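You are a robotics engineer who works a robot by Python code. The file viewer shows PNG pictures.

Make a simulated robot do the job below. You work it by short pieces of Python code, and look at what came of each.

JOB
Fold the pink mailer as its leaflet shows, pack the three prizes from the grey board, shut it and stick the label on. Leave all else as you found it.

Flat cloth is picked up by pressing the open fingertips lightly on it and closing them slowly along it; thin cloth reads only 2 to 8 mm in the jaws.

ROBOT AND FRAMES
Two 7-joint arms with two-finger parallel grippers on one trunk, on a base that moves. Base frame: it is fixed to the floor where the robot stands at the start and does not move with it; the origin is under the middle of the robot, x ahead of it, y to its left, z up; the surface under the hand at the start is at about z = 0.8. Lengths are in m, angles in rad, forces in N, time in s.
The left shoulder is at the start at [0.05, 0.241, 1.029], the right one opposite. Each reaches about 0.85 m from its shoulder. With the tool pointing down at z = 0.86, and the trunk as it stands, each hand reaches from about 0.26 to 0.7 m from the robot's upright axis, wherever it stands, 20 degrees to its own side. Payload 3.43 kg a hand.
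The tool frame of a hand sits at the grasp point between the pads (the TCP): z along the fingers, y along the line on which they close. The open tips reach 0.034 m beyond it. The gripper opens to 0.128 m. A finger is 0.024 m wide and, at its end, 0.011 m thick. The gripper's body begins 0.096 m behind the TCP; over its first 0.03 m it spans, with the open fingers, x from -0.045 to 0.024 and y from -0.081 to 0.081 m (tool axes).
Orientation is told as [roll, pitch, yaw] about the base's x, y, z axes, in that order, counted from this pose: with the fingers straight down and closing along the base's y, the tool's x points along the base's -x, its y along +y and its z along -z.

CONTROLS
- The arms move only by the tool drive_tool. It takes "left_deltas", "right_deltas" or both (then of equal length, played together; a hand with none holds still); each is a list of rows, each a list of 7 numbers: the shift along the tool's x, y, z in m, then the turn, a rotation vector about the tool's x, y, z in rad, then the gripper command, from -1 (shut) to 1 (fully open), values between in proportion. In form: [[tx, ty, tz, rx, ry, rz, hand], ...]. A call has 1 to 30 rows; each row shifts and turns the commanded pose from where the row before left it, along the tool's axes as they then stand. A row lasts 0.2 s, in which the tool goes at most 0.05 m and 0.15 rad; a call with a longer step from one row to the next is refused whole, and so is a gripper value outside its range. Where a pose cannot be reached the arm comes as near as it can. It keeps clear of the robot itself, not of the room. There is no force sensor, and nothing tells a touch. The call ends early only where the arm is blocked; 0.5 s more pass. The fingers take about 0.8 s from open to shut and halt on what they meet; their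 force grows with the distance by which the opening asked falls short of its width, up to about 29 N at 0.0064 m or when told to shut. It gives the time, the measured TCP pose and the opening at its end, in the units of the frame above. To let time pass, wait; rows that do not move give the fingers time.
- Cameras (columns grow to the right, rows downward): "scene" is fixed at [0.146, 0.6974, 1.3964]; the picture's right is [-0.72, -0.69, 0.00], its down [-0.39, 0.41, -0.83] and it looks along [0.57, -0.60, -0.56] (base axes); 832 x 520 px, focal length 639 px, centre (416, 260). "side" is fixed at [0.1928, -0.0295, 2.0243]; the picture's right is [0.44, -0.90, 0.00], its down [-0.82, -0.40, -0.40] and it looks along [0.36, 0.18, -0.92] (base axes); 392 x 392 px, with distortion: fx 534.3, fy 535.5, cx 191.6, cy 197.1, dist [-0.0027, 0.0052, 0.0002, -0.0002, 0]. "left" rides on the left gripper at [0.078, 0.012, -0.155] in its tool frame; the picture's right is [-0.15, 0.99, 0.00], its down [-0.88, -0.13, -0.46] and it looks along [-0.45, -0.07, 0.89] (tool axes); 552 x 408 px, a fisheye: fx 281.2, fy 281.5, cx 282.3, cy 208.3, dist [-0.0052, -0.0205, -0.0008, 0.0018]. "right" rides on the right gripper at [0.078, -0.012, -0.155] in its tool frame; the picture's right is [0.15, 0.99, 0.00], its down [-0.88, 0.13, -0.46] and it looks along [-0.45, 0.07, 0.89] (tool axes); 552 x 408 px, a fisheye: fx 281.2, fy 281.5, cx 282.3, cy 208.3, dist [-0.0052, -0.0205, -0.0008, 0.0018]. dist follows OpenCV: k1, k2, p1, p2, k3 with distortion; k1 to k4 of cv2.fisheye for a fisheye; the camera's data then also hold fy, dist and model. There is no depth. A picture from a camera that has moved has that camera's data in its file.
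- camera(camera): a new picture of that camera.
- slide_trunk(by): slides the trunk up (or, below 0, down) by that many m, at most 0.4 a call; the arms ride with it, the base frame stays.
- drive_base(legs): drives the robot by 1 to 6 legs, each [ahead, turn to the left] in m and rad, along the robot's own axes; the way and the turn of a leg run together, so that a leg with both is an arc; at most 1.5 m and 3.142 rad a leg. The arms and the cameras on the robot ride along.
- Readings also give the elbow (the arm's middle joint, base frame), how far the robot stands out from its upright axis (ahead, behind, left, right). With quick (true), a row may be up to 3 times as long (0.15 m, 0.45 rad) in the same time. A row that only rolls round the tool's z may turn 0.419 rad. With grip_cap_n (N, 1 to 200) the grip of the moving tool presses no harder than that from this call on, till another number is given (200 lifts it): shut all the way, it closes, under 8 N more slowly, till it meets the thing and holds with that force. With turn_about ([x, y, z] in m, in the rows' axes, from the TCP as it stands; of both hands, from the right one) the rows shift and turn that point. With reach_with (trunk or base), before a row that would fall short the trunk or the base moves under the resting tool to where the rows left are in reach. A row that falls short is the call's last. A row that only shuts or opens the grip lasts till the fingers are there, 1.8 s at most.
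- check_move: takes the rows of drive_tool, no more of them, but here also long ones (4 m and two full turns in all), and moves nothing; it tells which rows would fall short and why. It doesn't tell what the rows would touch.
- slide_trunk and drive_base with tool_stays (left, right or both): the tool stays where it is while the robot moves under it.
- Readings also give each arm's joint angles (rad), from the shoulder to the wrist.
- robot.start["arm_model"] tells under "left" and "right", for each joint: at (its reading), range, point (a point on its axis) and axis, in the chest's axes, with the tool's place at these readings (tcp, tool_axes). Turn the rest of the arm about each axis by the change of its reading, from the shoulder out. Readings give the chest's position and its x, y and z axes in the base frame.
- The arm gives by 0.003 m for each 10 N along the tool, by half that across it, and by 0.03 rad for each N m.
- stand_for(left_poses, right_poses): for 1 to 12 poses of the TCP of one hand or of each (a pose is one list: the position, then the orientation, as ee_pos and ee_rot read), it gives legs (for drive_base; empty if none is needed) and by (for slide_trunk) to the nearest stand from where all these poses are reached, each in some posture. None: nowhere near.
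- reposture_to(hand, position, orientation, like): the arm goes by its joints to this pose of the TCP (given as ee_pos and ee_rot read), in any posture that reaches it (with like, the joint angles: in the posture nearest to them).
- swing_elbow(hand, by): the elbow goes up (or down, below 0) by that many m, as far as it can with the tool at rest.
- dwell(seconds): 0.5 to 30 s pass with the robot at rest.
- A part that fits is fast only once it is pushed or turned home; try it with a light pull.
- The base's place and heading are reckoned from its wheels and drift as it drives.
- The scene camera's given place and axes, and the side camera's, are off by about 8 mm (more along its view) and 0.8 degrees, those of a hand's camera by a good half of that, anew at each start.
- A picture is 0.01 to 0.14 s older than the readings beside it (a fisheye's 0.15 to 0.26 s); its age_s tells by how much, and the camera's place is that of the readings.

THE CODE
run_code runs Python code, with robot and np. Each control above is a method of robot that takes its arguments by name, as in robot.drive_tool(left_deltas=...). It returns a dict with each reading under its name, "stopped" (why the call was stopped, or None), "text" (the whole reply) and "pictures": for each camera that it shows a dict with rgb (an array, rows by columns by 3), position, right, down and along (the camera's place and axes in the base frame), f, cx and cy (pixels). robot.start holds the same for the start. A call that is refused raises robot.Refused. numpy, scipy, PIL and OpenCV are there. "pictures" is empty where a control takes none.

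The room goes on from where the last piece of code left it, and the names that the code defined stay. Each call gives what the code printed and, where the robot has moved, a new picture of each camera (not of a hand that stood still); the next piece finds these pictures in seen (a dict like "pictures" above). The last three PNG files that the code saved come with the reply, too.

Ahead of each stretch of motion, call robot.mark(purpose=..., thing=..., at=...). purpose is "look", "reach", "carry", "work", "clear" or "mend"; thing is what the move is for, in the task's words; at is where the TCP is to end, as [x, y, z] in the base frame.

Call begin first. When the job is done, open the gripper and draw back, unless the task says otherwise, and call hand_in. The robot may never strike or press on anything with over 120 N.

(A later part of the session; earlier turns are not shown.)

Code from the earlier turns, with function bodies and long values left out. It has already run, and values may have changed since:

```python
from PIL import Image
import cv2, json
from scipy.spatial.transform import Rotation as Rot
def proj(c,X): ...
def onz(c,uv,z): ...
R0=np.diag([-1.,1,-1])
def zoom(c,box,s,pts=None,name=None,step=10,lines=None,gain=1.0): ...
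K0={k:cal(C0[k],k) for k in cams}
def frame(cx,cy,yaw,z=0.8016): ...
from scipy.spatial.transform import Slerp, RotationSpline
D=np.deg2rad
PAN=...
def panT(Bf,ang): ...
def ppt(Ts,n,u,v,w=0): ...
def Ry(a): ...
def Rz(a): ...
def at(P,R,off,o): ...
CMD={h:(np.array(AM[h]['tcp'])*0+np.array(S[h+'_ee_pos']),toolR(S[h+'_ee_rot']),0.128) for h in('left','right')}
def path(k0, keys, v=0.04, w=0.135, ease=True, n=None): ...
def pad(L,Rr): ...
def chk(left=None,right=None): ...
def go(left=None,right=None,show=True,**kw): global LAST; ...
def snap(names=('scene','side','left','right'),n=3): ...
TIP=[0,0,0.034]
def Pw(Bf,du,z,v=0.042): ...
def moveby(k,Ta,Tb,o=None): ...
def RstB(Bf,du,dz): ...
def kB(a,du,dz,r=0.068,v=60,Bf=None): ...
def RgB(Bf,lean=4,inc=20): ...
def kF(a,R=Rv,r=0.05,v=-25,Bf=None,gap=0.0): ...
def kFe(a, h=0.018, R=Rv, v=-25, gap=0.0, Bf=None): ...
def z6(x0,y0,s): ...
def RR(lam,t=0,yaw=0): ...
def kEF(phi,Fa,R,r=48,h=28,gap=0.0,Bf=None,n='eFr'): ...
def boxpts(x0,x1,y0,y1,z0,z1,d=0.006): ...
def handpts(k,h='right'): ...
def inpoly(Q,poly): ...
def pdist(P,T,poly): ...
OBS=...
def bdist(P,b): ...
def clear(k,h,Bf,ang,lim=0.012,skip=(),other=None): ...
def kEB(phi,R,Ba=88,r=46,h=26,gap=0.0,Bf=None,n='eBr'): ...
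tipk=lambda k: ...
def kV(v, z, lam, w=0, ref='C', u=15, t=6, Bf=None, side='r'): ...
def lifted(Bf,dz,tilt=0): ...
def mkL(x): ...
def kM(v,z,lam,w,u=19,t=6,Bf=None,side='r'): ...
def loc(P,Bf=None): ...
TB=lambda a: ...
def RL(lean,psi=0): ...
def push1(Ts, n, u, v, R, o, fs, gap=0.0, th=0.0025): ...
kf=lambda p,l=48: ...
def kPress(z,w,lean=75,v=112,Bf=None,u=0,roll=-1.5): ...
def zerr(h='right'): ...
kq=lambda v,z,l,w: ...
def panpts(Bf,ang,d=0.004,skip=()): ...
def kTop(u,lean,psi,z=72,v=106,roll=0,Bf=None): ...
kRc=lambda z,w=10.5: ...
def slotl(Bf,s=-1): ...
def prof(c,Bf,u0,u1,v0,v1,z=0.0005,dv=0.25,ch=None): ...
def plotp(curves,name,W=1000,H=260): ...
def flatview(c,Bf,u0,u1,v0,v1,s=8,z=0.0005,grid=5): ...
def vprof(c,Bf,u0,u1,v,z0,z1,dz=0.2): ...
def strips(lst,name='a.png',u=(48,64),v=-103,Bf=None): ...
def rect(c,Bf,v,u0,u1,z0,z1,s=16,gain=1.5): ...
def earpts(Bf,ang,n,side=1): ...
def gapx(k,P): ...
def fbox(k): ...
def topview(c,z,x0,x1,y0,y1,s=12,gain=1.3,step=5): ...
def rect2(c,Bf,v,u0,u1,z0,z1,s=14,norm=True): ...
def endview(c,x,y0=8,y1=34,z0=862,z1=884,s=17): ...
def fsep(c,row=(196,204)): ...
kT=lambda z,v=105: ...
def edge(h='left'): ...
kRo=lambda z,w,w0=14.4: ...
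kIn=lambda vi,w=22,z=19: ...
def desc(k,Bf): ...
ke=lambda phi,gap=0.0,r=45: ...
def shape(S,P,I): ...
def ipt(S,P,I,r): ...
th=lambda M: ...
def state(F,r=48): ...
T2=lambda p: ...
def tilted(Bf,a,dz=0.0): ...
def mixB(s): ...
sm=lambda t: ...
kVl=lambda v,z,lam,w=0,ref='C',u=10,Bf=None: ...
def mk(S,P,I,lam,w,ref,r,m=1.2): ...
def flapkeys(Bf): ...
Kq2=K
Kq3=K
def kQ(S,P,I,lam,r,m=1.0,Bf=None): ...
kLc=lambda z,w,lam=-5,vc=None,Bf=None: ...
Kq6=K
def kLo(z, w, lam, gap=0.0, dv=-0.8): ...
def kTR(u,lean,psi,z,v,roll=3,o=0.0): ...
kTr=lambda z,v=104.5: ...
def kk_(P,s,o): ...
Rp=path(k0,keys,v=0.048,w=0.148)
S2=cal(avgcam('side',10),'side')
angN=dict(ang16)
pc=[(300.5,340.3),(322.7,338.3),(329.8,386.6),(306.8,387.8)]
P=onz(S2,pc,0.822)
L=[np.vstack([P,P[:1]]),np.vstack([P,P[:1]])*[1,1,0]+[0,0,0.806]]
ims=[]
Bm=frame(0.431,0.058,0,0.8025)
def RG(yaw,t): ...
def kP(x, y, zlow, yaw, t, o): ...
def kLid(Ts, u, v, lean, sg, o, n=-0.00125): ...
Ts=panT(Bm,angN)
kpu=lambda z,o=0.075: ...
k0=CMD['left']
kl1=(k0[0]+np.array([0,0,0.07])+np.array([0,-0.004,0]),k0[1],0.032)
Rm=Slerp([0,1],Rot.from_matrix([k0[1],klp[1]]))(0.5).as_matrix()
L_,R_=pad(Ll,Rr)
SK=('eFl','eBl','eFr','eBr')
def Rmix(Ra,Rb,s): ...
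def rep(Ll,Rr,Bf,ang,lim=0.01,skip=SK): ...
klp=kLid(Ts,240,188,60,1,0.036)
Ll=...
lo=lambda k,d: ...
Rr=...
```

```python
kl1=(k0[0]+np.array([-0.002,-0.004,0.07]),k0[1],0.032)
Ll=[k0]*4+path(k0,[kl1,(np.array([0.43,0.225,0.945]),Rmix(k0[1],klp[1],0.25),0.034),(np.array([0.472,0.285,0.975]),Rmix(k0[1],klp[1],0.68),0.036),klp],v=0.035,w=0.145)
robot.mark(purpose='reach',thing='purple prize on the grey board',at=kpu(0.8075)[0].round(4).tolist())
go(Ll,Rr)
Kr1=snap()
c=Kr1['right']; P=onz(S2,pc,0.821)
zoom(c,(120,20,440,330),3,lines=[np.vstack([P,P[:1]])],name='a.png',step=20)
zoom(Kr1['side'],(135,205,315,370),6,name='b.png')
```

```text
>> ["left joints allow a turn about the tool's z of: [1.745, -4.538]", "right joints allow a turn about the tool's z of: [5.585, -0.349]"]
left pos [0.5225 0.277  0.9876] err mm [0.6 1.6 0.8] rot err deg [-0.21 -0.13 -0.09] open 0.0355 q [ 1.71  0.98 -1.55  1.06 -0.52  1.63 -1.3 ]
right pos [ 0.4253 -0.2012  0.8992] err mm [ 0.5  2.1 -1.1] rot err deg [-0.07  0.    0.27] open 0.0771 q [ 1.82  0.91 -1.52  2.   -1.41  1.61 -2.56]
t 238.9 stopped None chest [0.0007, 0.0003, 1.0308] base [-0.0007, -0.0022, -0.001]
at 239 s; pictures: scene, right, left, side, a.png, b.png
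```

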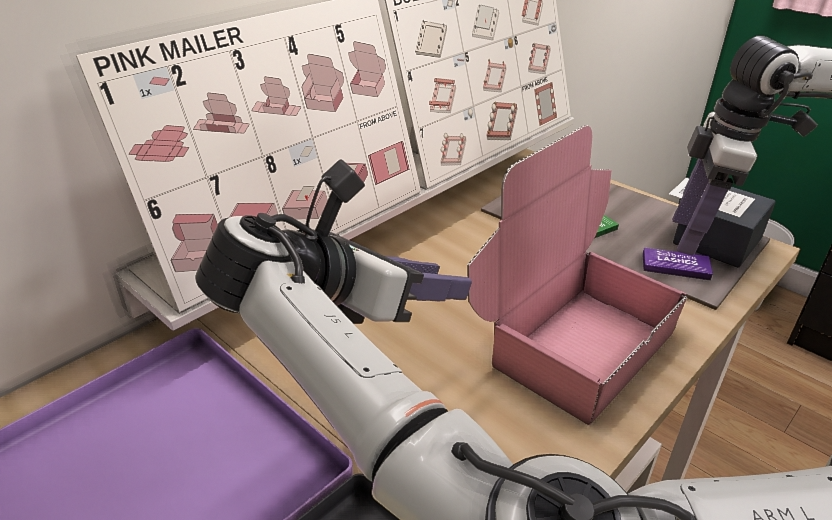

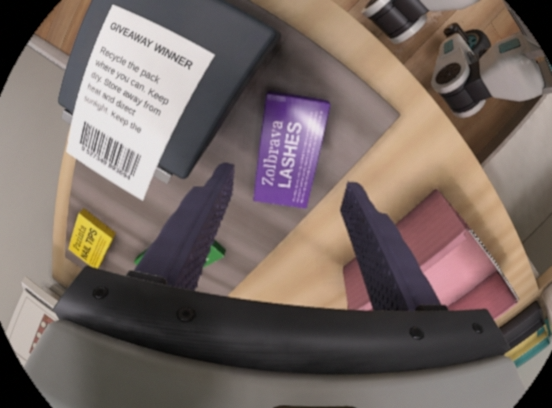

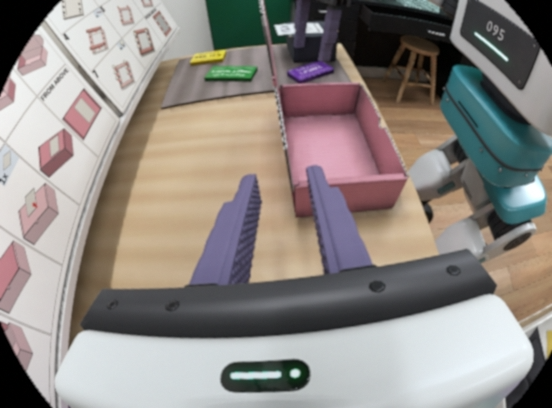

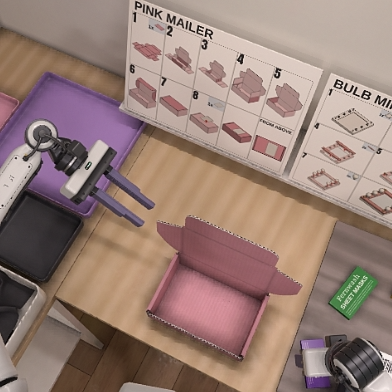

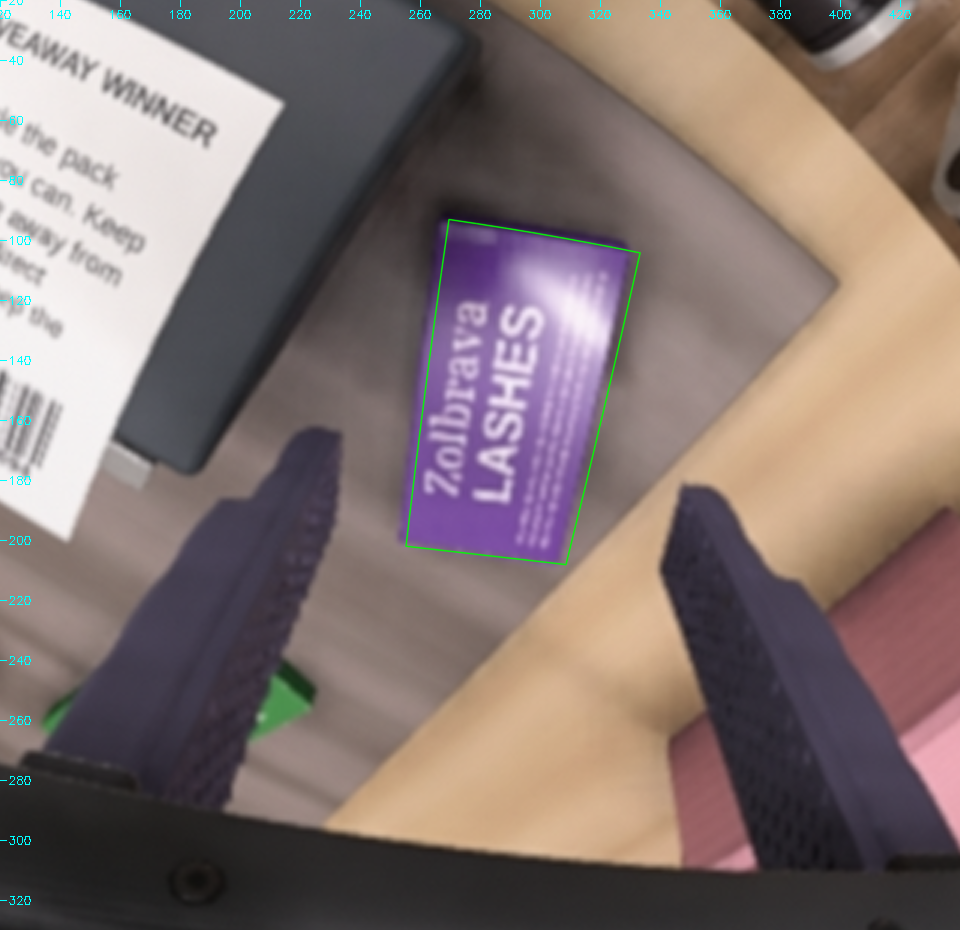

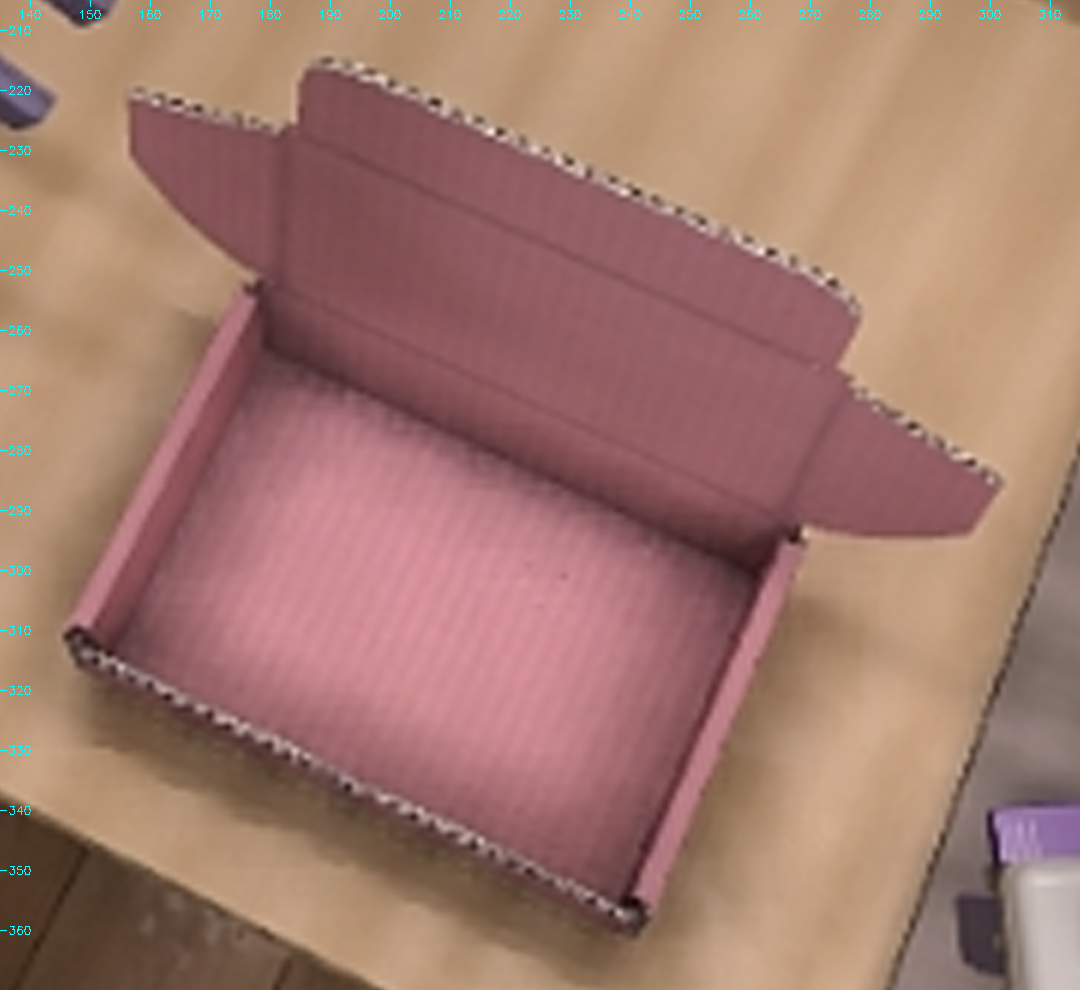

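```python
kpu=lambda z,o=0.075: kP(0.4283,-0.2035,z,29.4,8,o)
go(None,path(CMD['right'],[kpu(0.8078,0.072)],v=0.025),show=False)
r=go(None,[kpu(0.8078,0.0)],grip_cap_n=12)
w=r['right_opening']; print('width',w)
if 0.044<w<0.054:
    kb=lambda z,o=0.0: kP(0.434,0.096,z,0,8,o)
    Rr=path(CMD['right'],[kpu(0.85,0),kP(0.42,-0.17,0.893,20,8,0),kP(0.42,-0.07,0.90,4,8,0),kP(0.428,0.05,0.897,0,8,0),kb(0.86),kb(0.8058)],v=0.04)
    OBS.pop('purple',None)
    rep(None,Rr,Bm,angN,0.015)
    chk(None,Rr)
```

```text
>> ["right joints allow a turn about the tool's z of: [5.585, -0.349]"]
>> ["right joints allow a turn about the tool's z of: [5.585, -0.349]"]
left pos [0.5223 0.2771 0.9877] err mm [0.4 1.7 0.9] rot err deg [-0.04 -0.1  -0.03] open 0.0355 q [ 1.71  0.98 -1.55  1.06 -0.52  1.63 -1.3 ]
right pos [ 0.4263 -0.2047  0.8437] err mm [1.2 0.6 0.6] rot err deg [-0.07  0.    0.27] open 0.0491 q [ 1.73  0.94 -1.6   2.05 -1.52  1.5  -2.55]
t 242.1 stopped None chest [-0.0001, 0.0006, 1.0328] base [-0.0007, -0.0022, -0.001]
width 0.0491
0 [0.522 0.275 0.987] 36 [ 0.425 -0.205  0.868] 0 L:  | R: 
1 [0.522 0.275 0.987] 36 [ 0.422 -0.198  0.905] 0 L:  | R: 
2 [0.522 0.275 0.987] 36 [ 0.417 -0.168  0.929] 0 L:  | R: 
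3 [0.522 0.275 0.987] 36 [ 0.416 -0.131  0.933] 0 L:  | R: 
4 [0.522 0.275 0.987] 36 [ 0.416 -0.089  0.935] 0 L:  | R: 
5 [0.522 0.275 0.987] 36 [ 0.417 -0.048  0.935] 0 L:  | R: 
6 [0.522 0.275 0.987] 36 [ 0.419 -0.007  0.935] 0 L:  | R: 
7 [0.522 0.275 0.987] 36 [0.423 0.032 0.933] 0 L:  | R: 
8 [0.522 0.275 0.987] 36 [0.427 0.069 0.926] 0 L:  | R: 
9 [0.522 0.275 0.987] 36 [0.43  0.096 0.896] 0 L:  | R: 
10 [0.522 0.275 0.987] 36 [0.43  0.096 0.859] 0 L:  | R: 
11 [0.522 0.275 0.987] 36 [0.43  0.096 0.841] 0 L:  | R: f+/base:3 f+/table:5 f-/base:3 f-/table:5
12 rows: every row is in reach
at 242 s; pictures: scene, right, side
```

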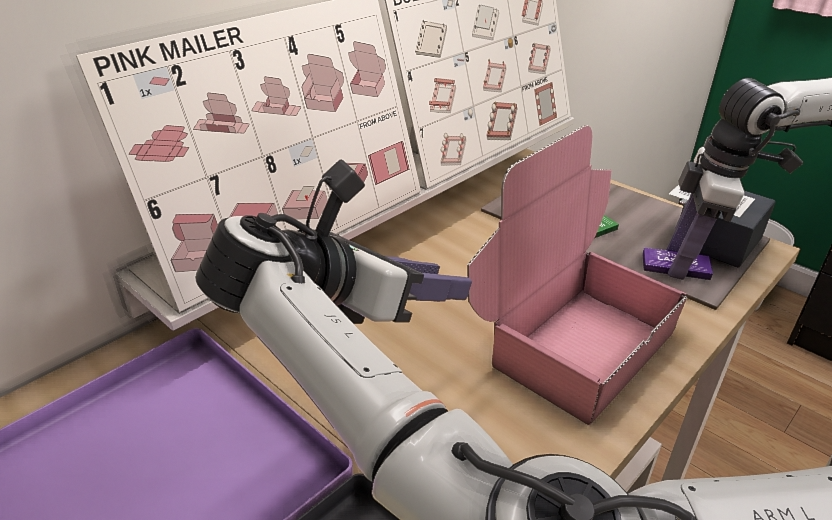

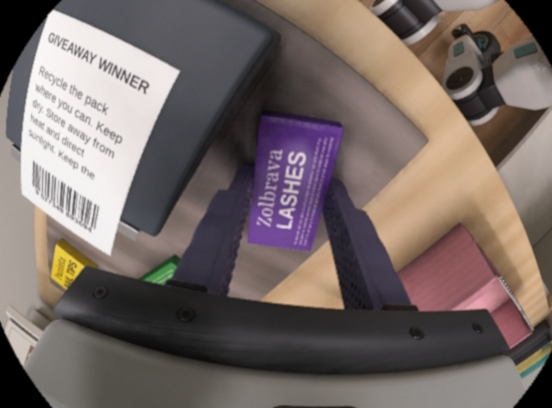

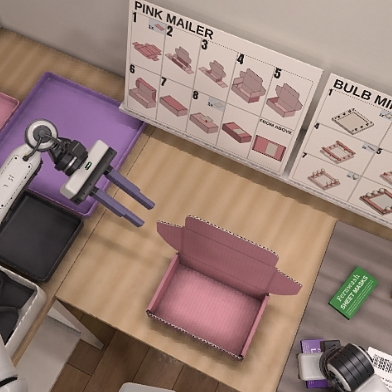

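```python
Kr2=snap(('right',))
Rr=path(CMD['right'],[kpu(0.85,0),kP(0.42,-0.17,0.893,20,8,0),kP(0.42,-0.07,0.90,4,8,0),kP(0.428,0.05,0.897,0,8,0),kb(0.86),kb(0.815)],v=0.038)+[kb(0.808),kb(0.8056)]
robot.mark(purpose='carry',thing='purple prize into the pink mailer',at=kb(0.8056)[0].round(4).tolist())
go(None,Rr)
Kr3=snap(('right','left'))
zoom(Kr3['left'],(250,60,430,230),5,name='a.png',step=20)
```

```text
>> ["right joints allow a turn about the tool's z of: [4.712, -1.222]"]
left pos [0.5224 0.2766 0.9874] err mm [0.5 1.2 0.6] rot err deg [-0.05 -0.04 -0.13] open 0.0355 q [ 1.71  0.98 -1.55  1.06 -0.52  1.63 -1.3 ]
right pos [0.432  0.0966 0.8395] err mm [ 1.6  0.6 -1.4] rot err deg [-0.11 -0.08  0.33] open 0.049 q [ 1.81 -0.08 -1.7   1.42 -1.46  1.46 -1.66]
t 245.5 stopped None chest [0.0003, -0.0019, 1.0282] base [-0.0007, -0.0022, -0.001]
at 245 s; pictures: scene, right, side, a.png
```

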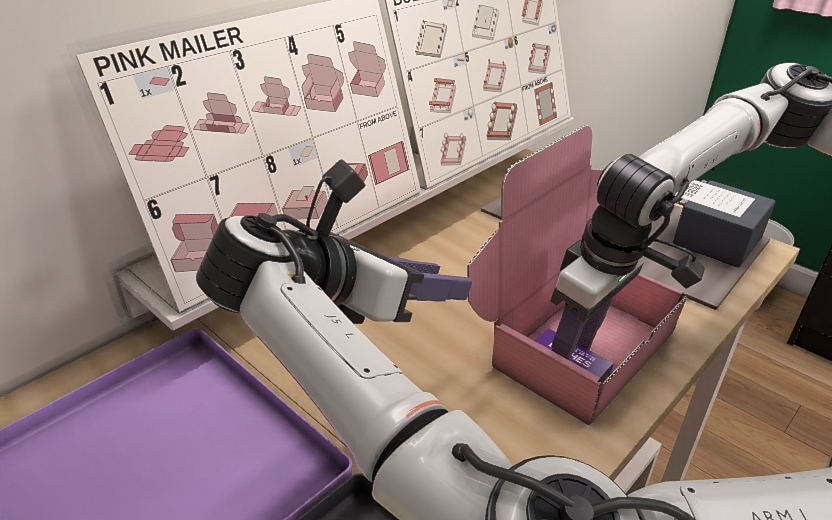

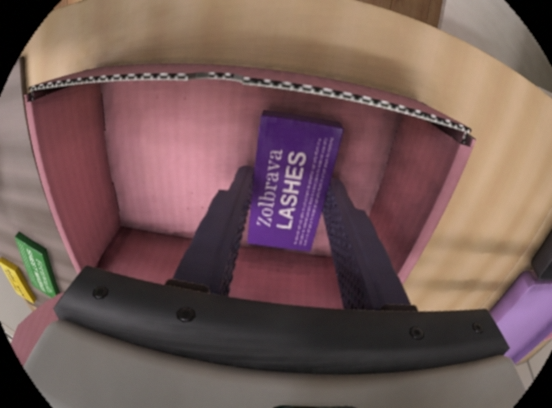

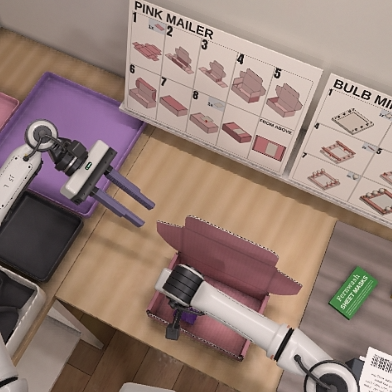

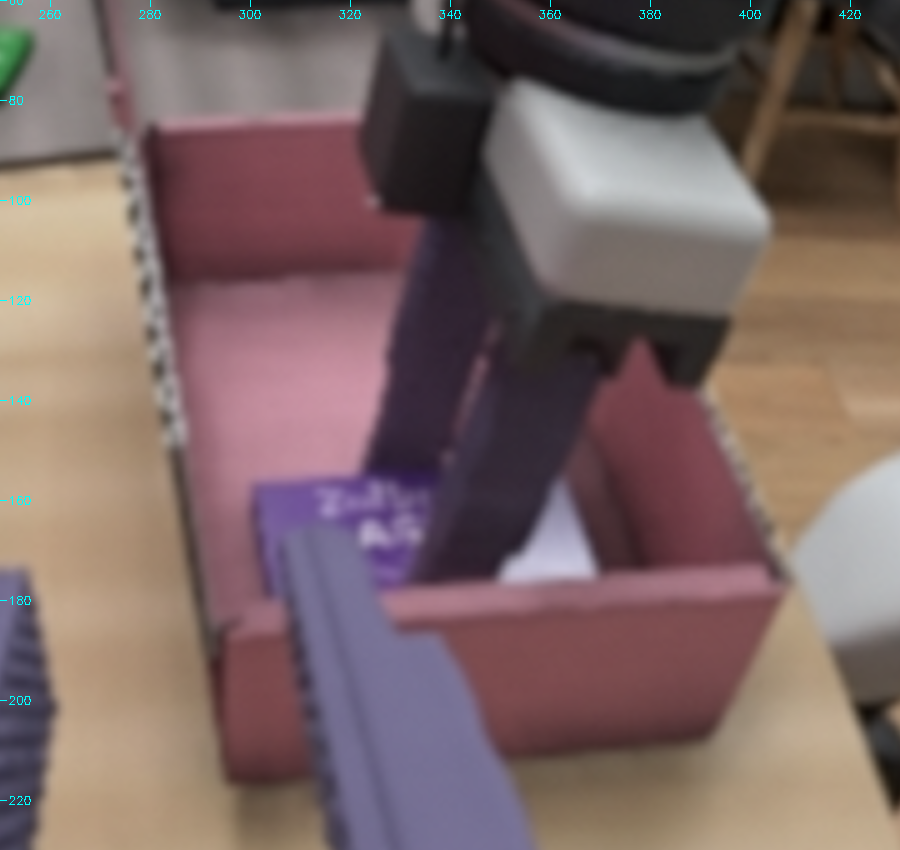

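```python
kg=lambda z,o=0.08: kP(0.613,-0.225,z,-15,12,o)
Rr=[kb(0.8056,0.066)]+path(kb(0.8056,0.066),[kb(0.86,0.066),kP(0.426,0.05,0.897,0,8,0.07),kP(0.42,-0.07,0.90,-2,9,0.075),kP(0.46,-0.195,0.895,-8,10,0.08),kP(0.56,-0.228,0.875,-14,12,0.08),kg(0.85)],v=0.045)
rep(None,Rr,Bm,angN,0.02); chk(None,Rr)
```

```text
0 [0.522 0.275 0.987] 36 [0.43  0.096 0.841] 66 L:  | R: f+/base:3 f+/Pl:15 f+/Il:15 f+/table:5 f-/base:3 f-/table:5
1 [0.522 0.275 0.987] 36 [0.43  0.096 0.87 ] 66 L:  | R: f+/Pl:15 f+/Il:15
2 [0.522 0.275 0.987] 36 [0.429 0.09  0.909] 67 L:  | R: 
3 [0.522 0.275 0.987] 36 [0.422 0.049 0.932] 70 L:  | R: 
4 [0.522 0.275 0.987] 36 [0.419 0.007 0.934] 72 L:  | R: 
5 [0.522 0.275 0.987] 36 [ 0.417 -0.038  0.935] 74 L:  | R: 
6 [0.522 0.275 0.987] 36 [ 0.417 -0.083  0.935] 76 L:  | R: 
7 [0.522 0.275 0.987] 36 [ 0.426 -0.132  0.934] 78 L:  | R: 
8 [0.522 0.275 0.987] 36 [ 0.442 -0.175  0.932] 80 L:  | R: 
9 [0.522 0.275 0.987] 36 [ 0.464 -0.201  0.929] 80 L:  | R: 
10 [0.522 0.275 0.987] 36 [ 0.505 -0.218  0.922] 80 L:  | R: f-/label:20
11 [0.522 0.275 0.987] 36 [ 0.552 -0.227  0.912] 80 L:  | R: 
12 [0.522 0.275 0.987] 36 [ 0.592 -0.226  0.895] 80 L:  | R: 
13 [0.522 0.275 0.987] 36 [ 0.608 -0.224  0.886] 80 L:  | R: 
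14 rows: every row is in reach
at 245 s; pictures: scene, side
```

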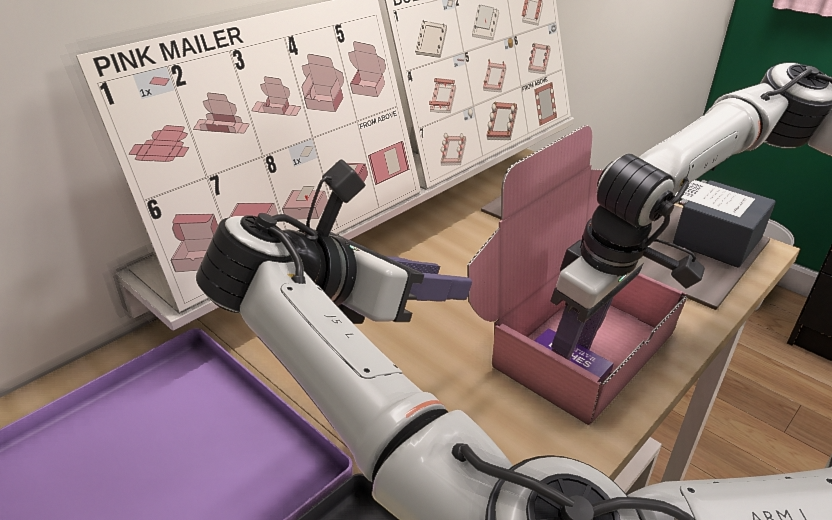

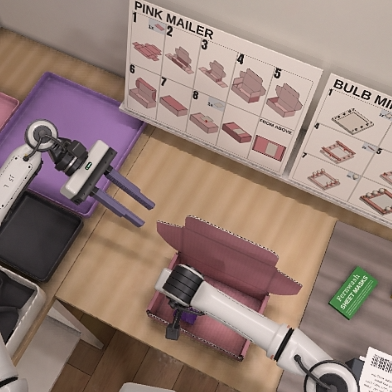

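```python
robot.mark(purpose='clear',thing='purple prize',at=kb(0.8056)[0].round(4).tolist())
r=go(None,Rr[:1],show=False); print(r['right_opening'])
assert r['right_opening']>0.058
robot.mark(purpose='reach',thing='green prize on the grey board',at=kg(0.8075)[0].round(4).tolist())
go(None,Rr[1:])
Kr4=snap()
def rectP(x,y,l,w,yaw,z):
    a=np.array([np.cos(D(yaw)),np.sin(D(yaw)),0]); b=np.array([-a[1],a[0],0]); C=np.array([x,y,z])
    return np.array([C+a*l/2*i+b*w/2*j for i,j in((1,1),(1,-1),(-1,-1),(-1,1),(1,1))])
zoom(Kr4['right'],(40,20,440,330),3,lines=[rectP(0.613,-0.225,0.114,0.057,-15,0.818),rectP(0.684,-0.339,0.089,0.056,-4.5,0.817)],name='a.png',step=20)
```

```text
>> ["right joints allow a turn about the tool's z of: [4.712, -1.222]"]
0.0659
>> ["right joints allow a turn about the tool's z of: [5.061, -0.698]"]
left pos [0.5223 0.2767 0.9876] err mm [0.4 1.3 0.8] rot err deg [-0.04 -0.1  -0.03] open 0.0355 q [ 1.72  0.98 -1.55  1.06 -0.52  1.63 -1.3 ]
right pos [ 0.6081 -0.2234  0.8855] err mm [ 0.3  0.2 -0.3] rot err deg [-0.24 -0.03  0.34] open 0.0799 q [ 1.82  0.55 -1.7   1.24 -1.55  1.52 -2.2 ]
t 249.1 stopped None chest [-0.0009, -0.0004, 1.0269] base [-0.0007, -0.0022, -0.001]
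at 249 s; pictures: scene, right, side, a.png
```

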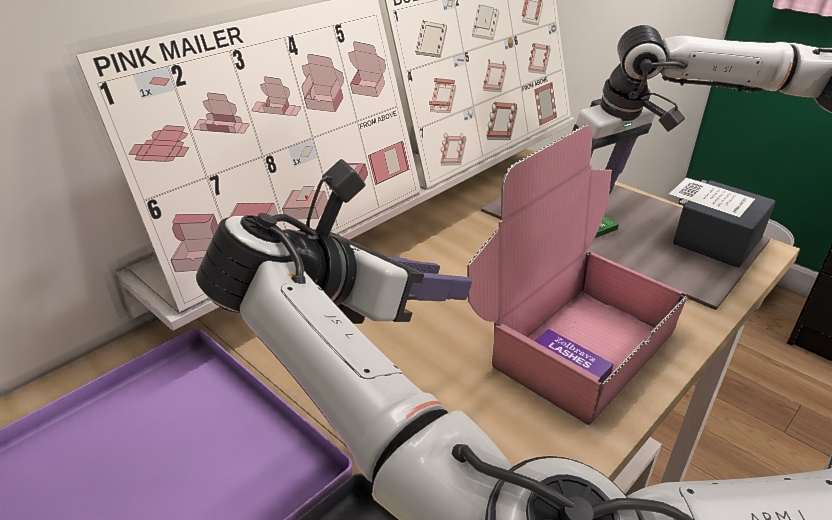

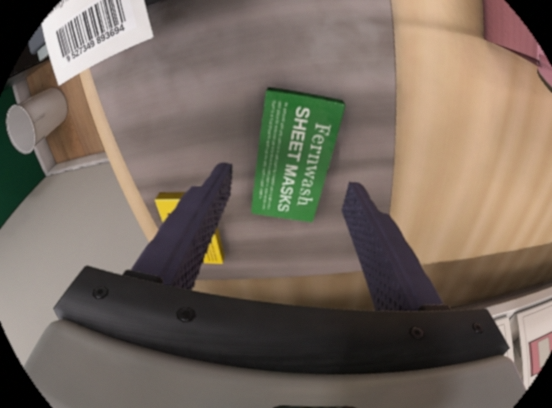

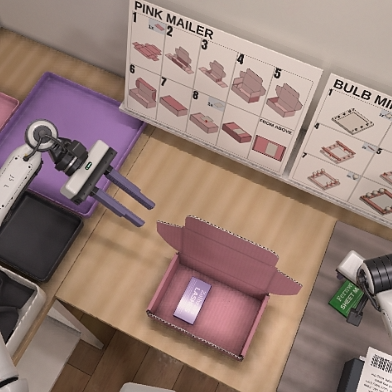

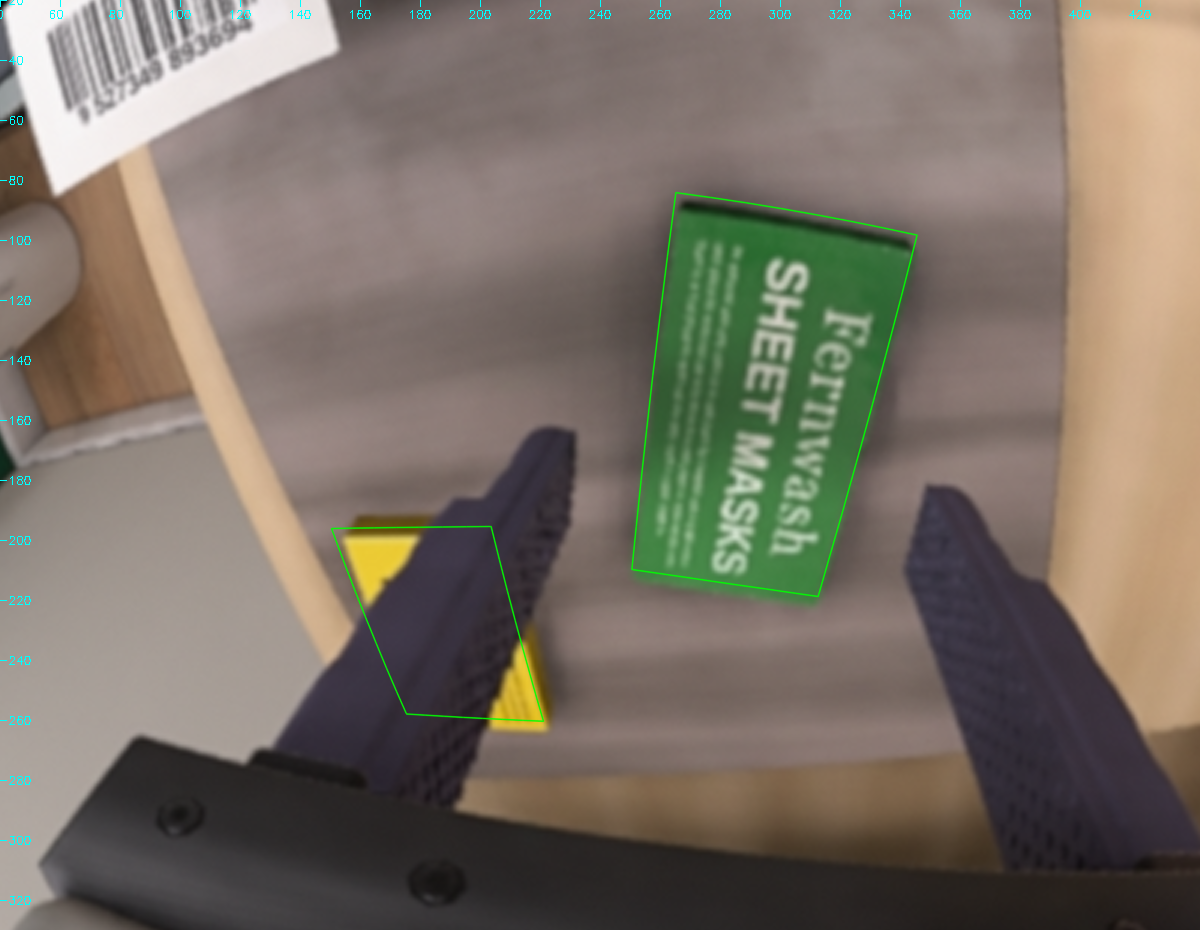

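```python
kg=lambda z,o=0.08: kP(0.616,-0.2258,z,-15,12,o)
go(None,path(CMD['right'],[kg(0.8072,0.076)],v=0.022),show=False)
r=go(None,[kg(0.8072,0.0)],grip_cap_n=12)
w=r['right_opening']; print('width',w)
Kr5=snap(('right',))
if 0.05<w<0.061:
    kb=lambda z,o=0.0: kP(0.434,0.0225,z,0,12,o)
    Rr=path(CMD['right'],[kg(0.835,0),kP(0.56,-0.222,0.88,-12,12,0),kP(0.455,-0.19,0.898,-6,12,0),kP(0.422,-0.09,0.90,-1,12,0),kP(0.428,0.0,0.893,0,12,0),kb(0.855),kb(0.815)],v=0.038)+[kb(0.808),kb(0.8056)]
    rep(None,Rr,Bm,angN,0.015)
    # the prize itself against the wing and walls
    Tq=panT(Bm,angN)
    for k in Rr:
        Pz=(rectP(0.616,-0.2258,0.112,0.056,-15,0.806)-kg(0.8072)[0])@kg(0.8072)[1]@k[1].T+k[0]
        Pz=np.concatenate([np.linspace(Pz[i],Pz[i+1],20) for i in range(4)])
        print({n:round(pdist(Pz,Tq[n],PAN[n][2]).min()*1000) for n in('Wr','Pr','F','B','L')},round(bdist(Pz,OBS['label']).min()*1000))
    chk(None,Rr)
```

```text
>> ["right joints allow a turn about the tool's z of: [5.061, -0.698]"]
>> ["right joints allow a turn about the tool's z of: [5.061, -0.698]"]
left pos [0.5222 0.2767 0.9875] err mm [0.3 1.3 0.7] rot err deg [-0.04 -0.1  -0.03] open 0.0355 q [ 1.72  0.98 -1.55  1.06 -0.52  1.63 -1.3 ]
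right pos [ 0.6112 -0.2236  0.8436] err mm [0.4 0.8 0.6] rot err deg [-0.11 -0.18 -0.2 ] open 0.0576 q [ 1.75  0.55 -1.72  1.26 -1.58  1.44 -2.17]
t 251.7 stopped None chest [-0.0011, -0.0004, 1.0269] base [-0.0007, -0.0022, -0.001]
width 0.0576
0 [0.522 0.275 0.987] 36 [ 0.611 -0.224  0.866] 0 L:  | R: 
1 [0.522 0.275 0.987] 36 [ 0.594 -0.224  0.896] 0 L:  | R: 
2 [0.522 0.275 0.987] 36 [ 0.556 -0.221  0.915] 0 L:  | R: 
3 [0.522 0.275 0.987] 36 [ 0.518 -0.215  0.924] 0 L:  | R: 
4 [0.522 0.275 0.987] 36 [ 0.478 -0.204  0.931] 0 L:  | R: 
5 [0.522 0.275 0.987] 36 [ 0.449 -0.189  0.934] 0 L:  | R: 
6 [0.522 0.275 0.987] 36 [ 0.432 -0.161  0.935] 0 L:  | R: 
7 [0.522 0.275 0.987] 36 [ 0.42  -0.121  0.936] 0 L:  | R: 
8 [0.522 0.275 0.987] 36 [ 0.417 -0.081  0.936] 0 L:  | R: 
9 [0.522 0.275 0.987] 36 [ 0.419 -0.04   0.934] 0 L:  | R: 
10 [0.522 0.275 0.987] 36 [ 0.422 -0.004  0.93 ] 0 L:  | R: 
11 [0.522 0.275 0.987] 36 [0.428 0.02  0.904] 0 L:  | R: 
12 [0.522 0.275 0.987] 36 [0.429 0.022 0.867] 0 L:  | R: 
13 [0.522 0.275 0.987] 36 [0.429 0.022 0.851] 0 L:  | R: f+/base:12 f+/table:14 f-/base:12 f-/table:14
14 [0.522 0.275 0.987] 36 [0.429 0.022 0.844] 0 L:  | R: f+/base:6 f+/table:7 f-/base:6 f-/table:7
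15 [0.522 0.275 0.987] 36 [0.429 0.022 0.841] 0 L:  | R: f+/base:3 f+/table:5 f-/base:3 f-/table:5
{'Wr': 135, 'Pr': 154, 'F': 250, 'B': 147, 'L': 158} 78
{'Wr': 113, 'Pr': 141, 'F': 236, 'B': 140, 'L': 147} 58
{'Wr': 95, 'Pr': 130, 'F': 205, 'B': 132, 'L': 139} 47
{'Wr': 92, 'Pr': 126, 'F': 175, 'B': 133, 'L': 139} 46
{'Wr': 85, 'Pr': 118, 'F': 143, 'B': 130, 'L': 135} 52
{'Wr': 72, 'Pr': 105, 'F': 118, 'B': 118, 'L': 123} 67
{'Wr': 49, 'Pr': 80, 'F': 88, 'B': 91, 'L': 95} 96
{'Wr': 31, 'Pr': 45, 'F': 51, 'B': 58, 'L': 59} 138
{'Wr': 33, 'Pr': 26, 'F': 30, 'B': 41, 'L': 34} 179
{'Wr': 31, 'Pr': 24, 'F': 29, 'B': 38, 'L': 31} 220
{'Wr': 30, 'Pr': 25, 'F': 28, 'B': 33, 'L': 27} 256
{'Wr': 41, 'Pr': 39, 'F': 22, 'B': 19, 'L': 20} 280
{'Wr': 61, 'Pr': 60, 'F': 20, 'B': 15, 'L': 46} 285
{'Wr': 74, 'Pr': 72, 'F': 19, 'B': 14, 'L': 61} 288
{'Wr': 79, 'Pr': 78, 'F': 19, 'B': 13, 'L': 67} 289
{'Wr': 81, 'Pr': 80, 'F': 19, 'B': 13, 'L': 70} 290
16 rows: every row is in reach
at 252 s; pictures: scene, right, side
```

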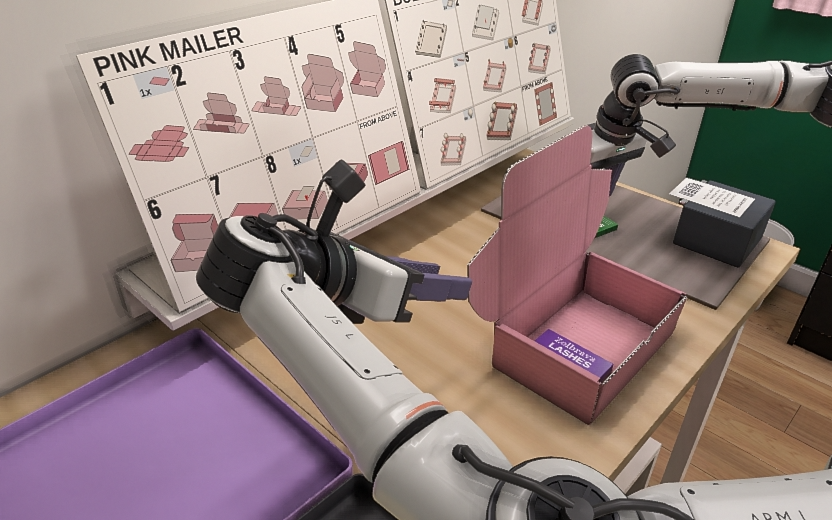

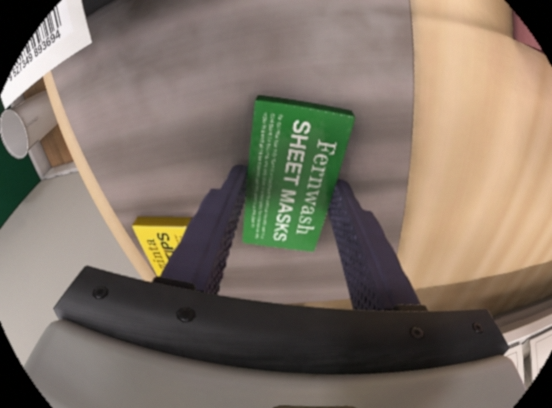

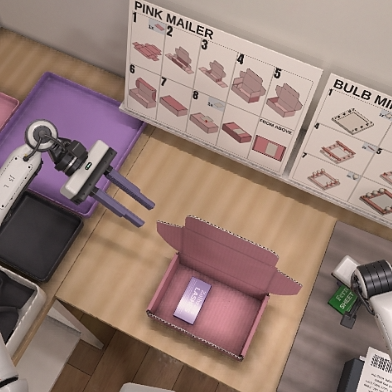

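```python
robot.mark(purpose='carry',thing='green prize into the pink mailer',at=kb(0.8056)[0].round(4).tolist())
go(None,Rr)
Kr6=snap(('right','left'))
zoom(Kr6['left'],(250,60,430,230),5,name='a.png',step=20)
```

```text
>> ["right joints allow a turn about the tool's z of: [4.538, -1.396]"]
left pos [0.5223 0.2766 0.9875] err mm [0.4 1.2 0.7] rot err deg [-0.04 -0.1  -0.03] open 0.0355 q [ 1.71  0.98 -1.55  1.06 -0.52  1.63 -1.3 ]
right pos [0.4291 0.0244 0.8387] err mm [ 0.5  1.9 -2.7] rot err deg [ 0.   -0.32  0.  ] open 0.0575 q [ 1.82  0.16 -1.7   1.74 -1.56  1.45 -1.57]
t 255.2 stopped None chest [-0.0005, -0.0005, 1.0286] base [-0.0007, -0.0022, -0.001]
at 255 s; pictures: scene, right, side, a.png
```

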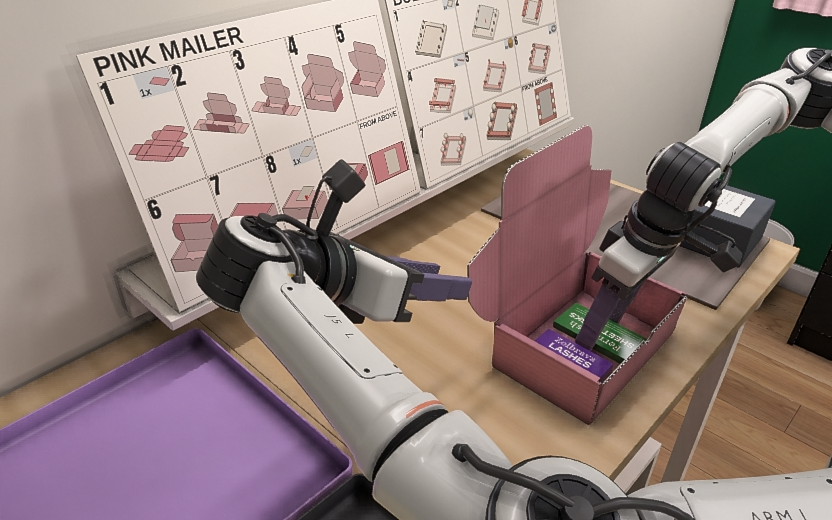

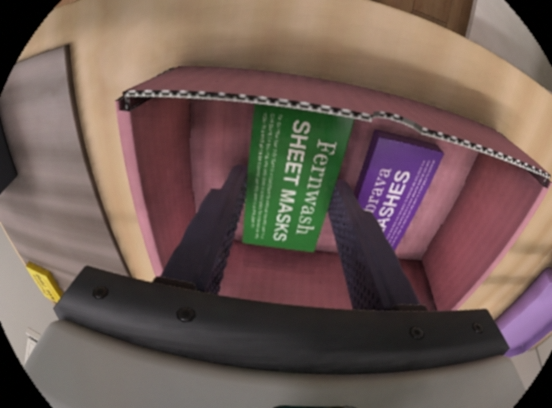

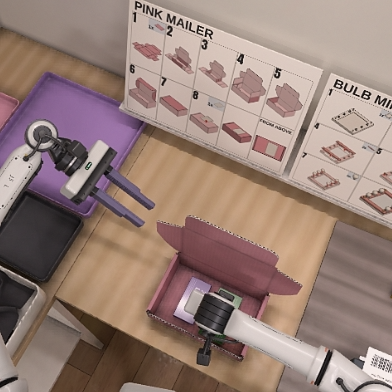

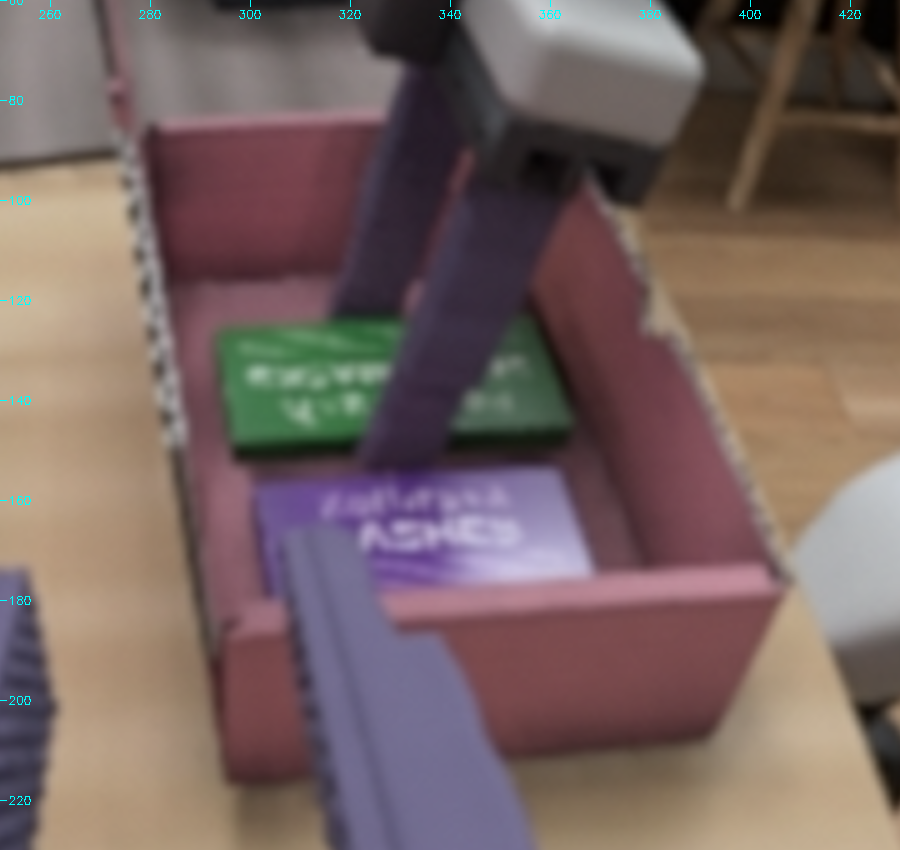

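```python
ky=lambda z,o=0.08: kP(0.688,-0.337,z,-4.5,20,o)
Rr=[kb(0.8056,0.068)]+path(kb(0.8056,0.068),[kb(0.865,0.068),kP(0.426,-0.02,0.90,0,12,0.07),kP(0.425,-0.10,0.905,-1,13,0.075),kP(0.47,-0.205,0.905,-3,15,0.08),kP(0.60,-0.29,0.89,-4,18,0.08),ky(0.85)],v=0.045)
rep(None,Rr,Bm,angN,0.02); r=chk(None,Rr+[ky(0.807)])
if 'every row is in reach' in r['text']:
    robot.mark(purpose='clear',thing='green prize',at=kb(0.8056)[0].round(4).tolist())
    r=go(None,Rr[:1],show=False); print(r['right_opening'])
    assert r['right_opening']>0.063
```

```text
0 [0.522 0.275 0.987] 36 [0.429 0.022 0.841] 68 L:  | R: f+/base:3 f+/table:5 f-/base:3 f-/Pr:17 f-/Ir:17 f-/table:5
1 [0.522 0.275 0.987] 36 [0.429 0.022 0.871] 68 L:  | R: f-/Pr:17 f-/Ir:17
2 [0.522 0.275 0.987] 36 [0.428 0.02  0.909] 68 L:  | R: 
3 [0.522 0.275 0.987] 36 [ 0.421 -0.019  0.936] 70 L:  | R: 
4 [0.522 0.275 0.987] 36 [ 0.419 -0.062  0.94 ] 73 L:  | R: 
5 [0.522 0.275 0.987] 36 [ 0.419 -0.106  0.941] 75 L:  | R: 
6 [0.522 0.275 0.987] 36 [ 0.431 -0.15   0.941] 78 L:  | R: 
7 [0.522 0.275 0.987] 36 [ 0.453 -0.19   0.941] 80 L:  | R: 
8 [0.522 0.275 0.987] 36 [ 0.478 -0.221  0.94 ] 80 L:  | R: 
9 [0.522 0.275 0.987] 36 [ 0.514 -0.246  0.937] 80 L:  | R: 
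10 [0.522 0.275 0.987] 36 [ 0.554 -0.269  0.932] 80 L:  | R: 
11 [0.522 0.275 0.987] 36 [ 0.593 -0.29   0.926] 80 L:  | R: 
12 [0.522 0.275 0.987] 36 [ 0.629 -0.31   0.914] 80 L:  | R: 
13 [0.522 0.275 0.987] 36 [ 0.665 -0.329  0.895] 80 L:  | R: 
14 [0.522 0.275 0.987] 36 [ 0.679 -0.336  0.886] 80 L:  | R: 
16 rows: every row is in reach
>> ["right joints allow a turn about the tool's z of: [4.538, -1.396]"]
0.0685
at 256 s; pictures: scene, right, side
```

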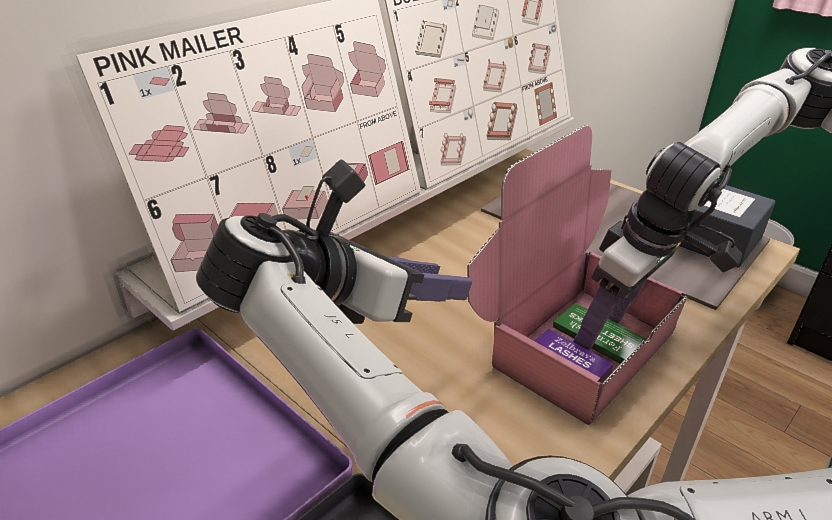

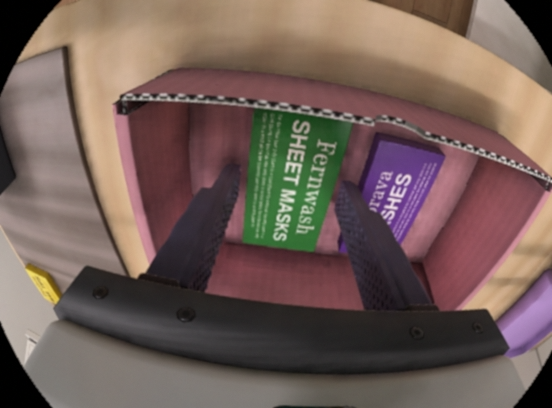

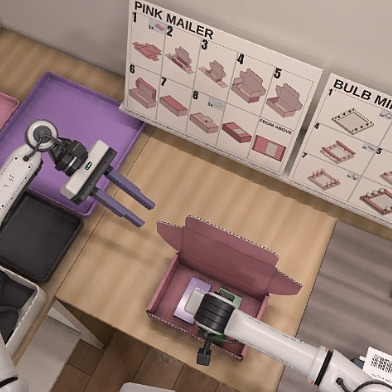

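```python
robot.mark(purpose='reach',thing='yellow prize on the grey board',at=ky(0.807)[0].round(4).tolist())
go(None,Rr[1:])
Kr7=snap()
zoom(Kr7['right'],(120,20,440,330),3,lines=[rectP(0.688,-0.337,0.089,0.056,-4.5,0.817)],name='a.png',step=20)
```

```text
>> ["right joints allow a turn about the tool's z of: [5.76, -0.175]"]
left pos [0.5223 0.2767 0.9876] err mm [0.4 1.3 0.8] rot err deg [-0.04 -0.1  -0.03] open 0.0355 q [ 1.71  0.98 -1.55  1.07 -0.52  1.63 -1.3 ]
right pos [ 0.6793 -0.3356  0.8852] err mm [ 0.2  0.7 -0.9] rot err deg [-0.14  0.3   0.43] open 0.0793 q [ 1.74  0.62 -1.64  0.93 -1.61  1.36 -2.74]
t 259.3 stopped None chest [-0.0008, -0.0005, 1.0305] base [-0.0007, -0.0022, -0.001]
at 259 s; pictures: scene, right, side, a.png
```

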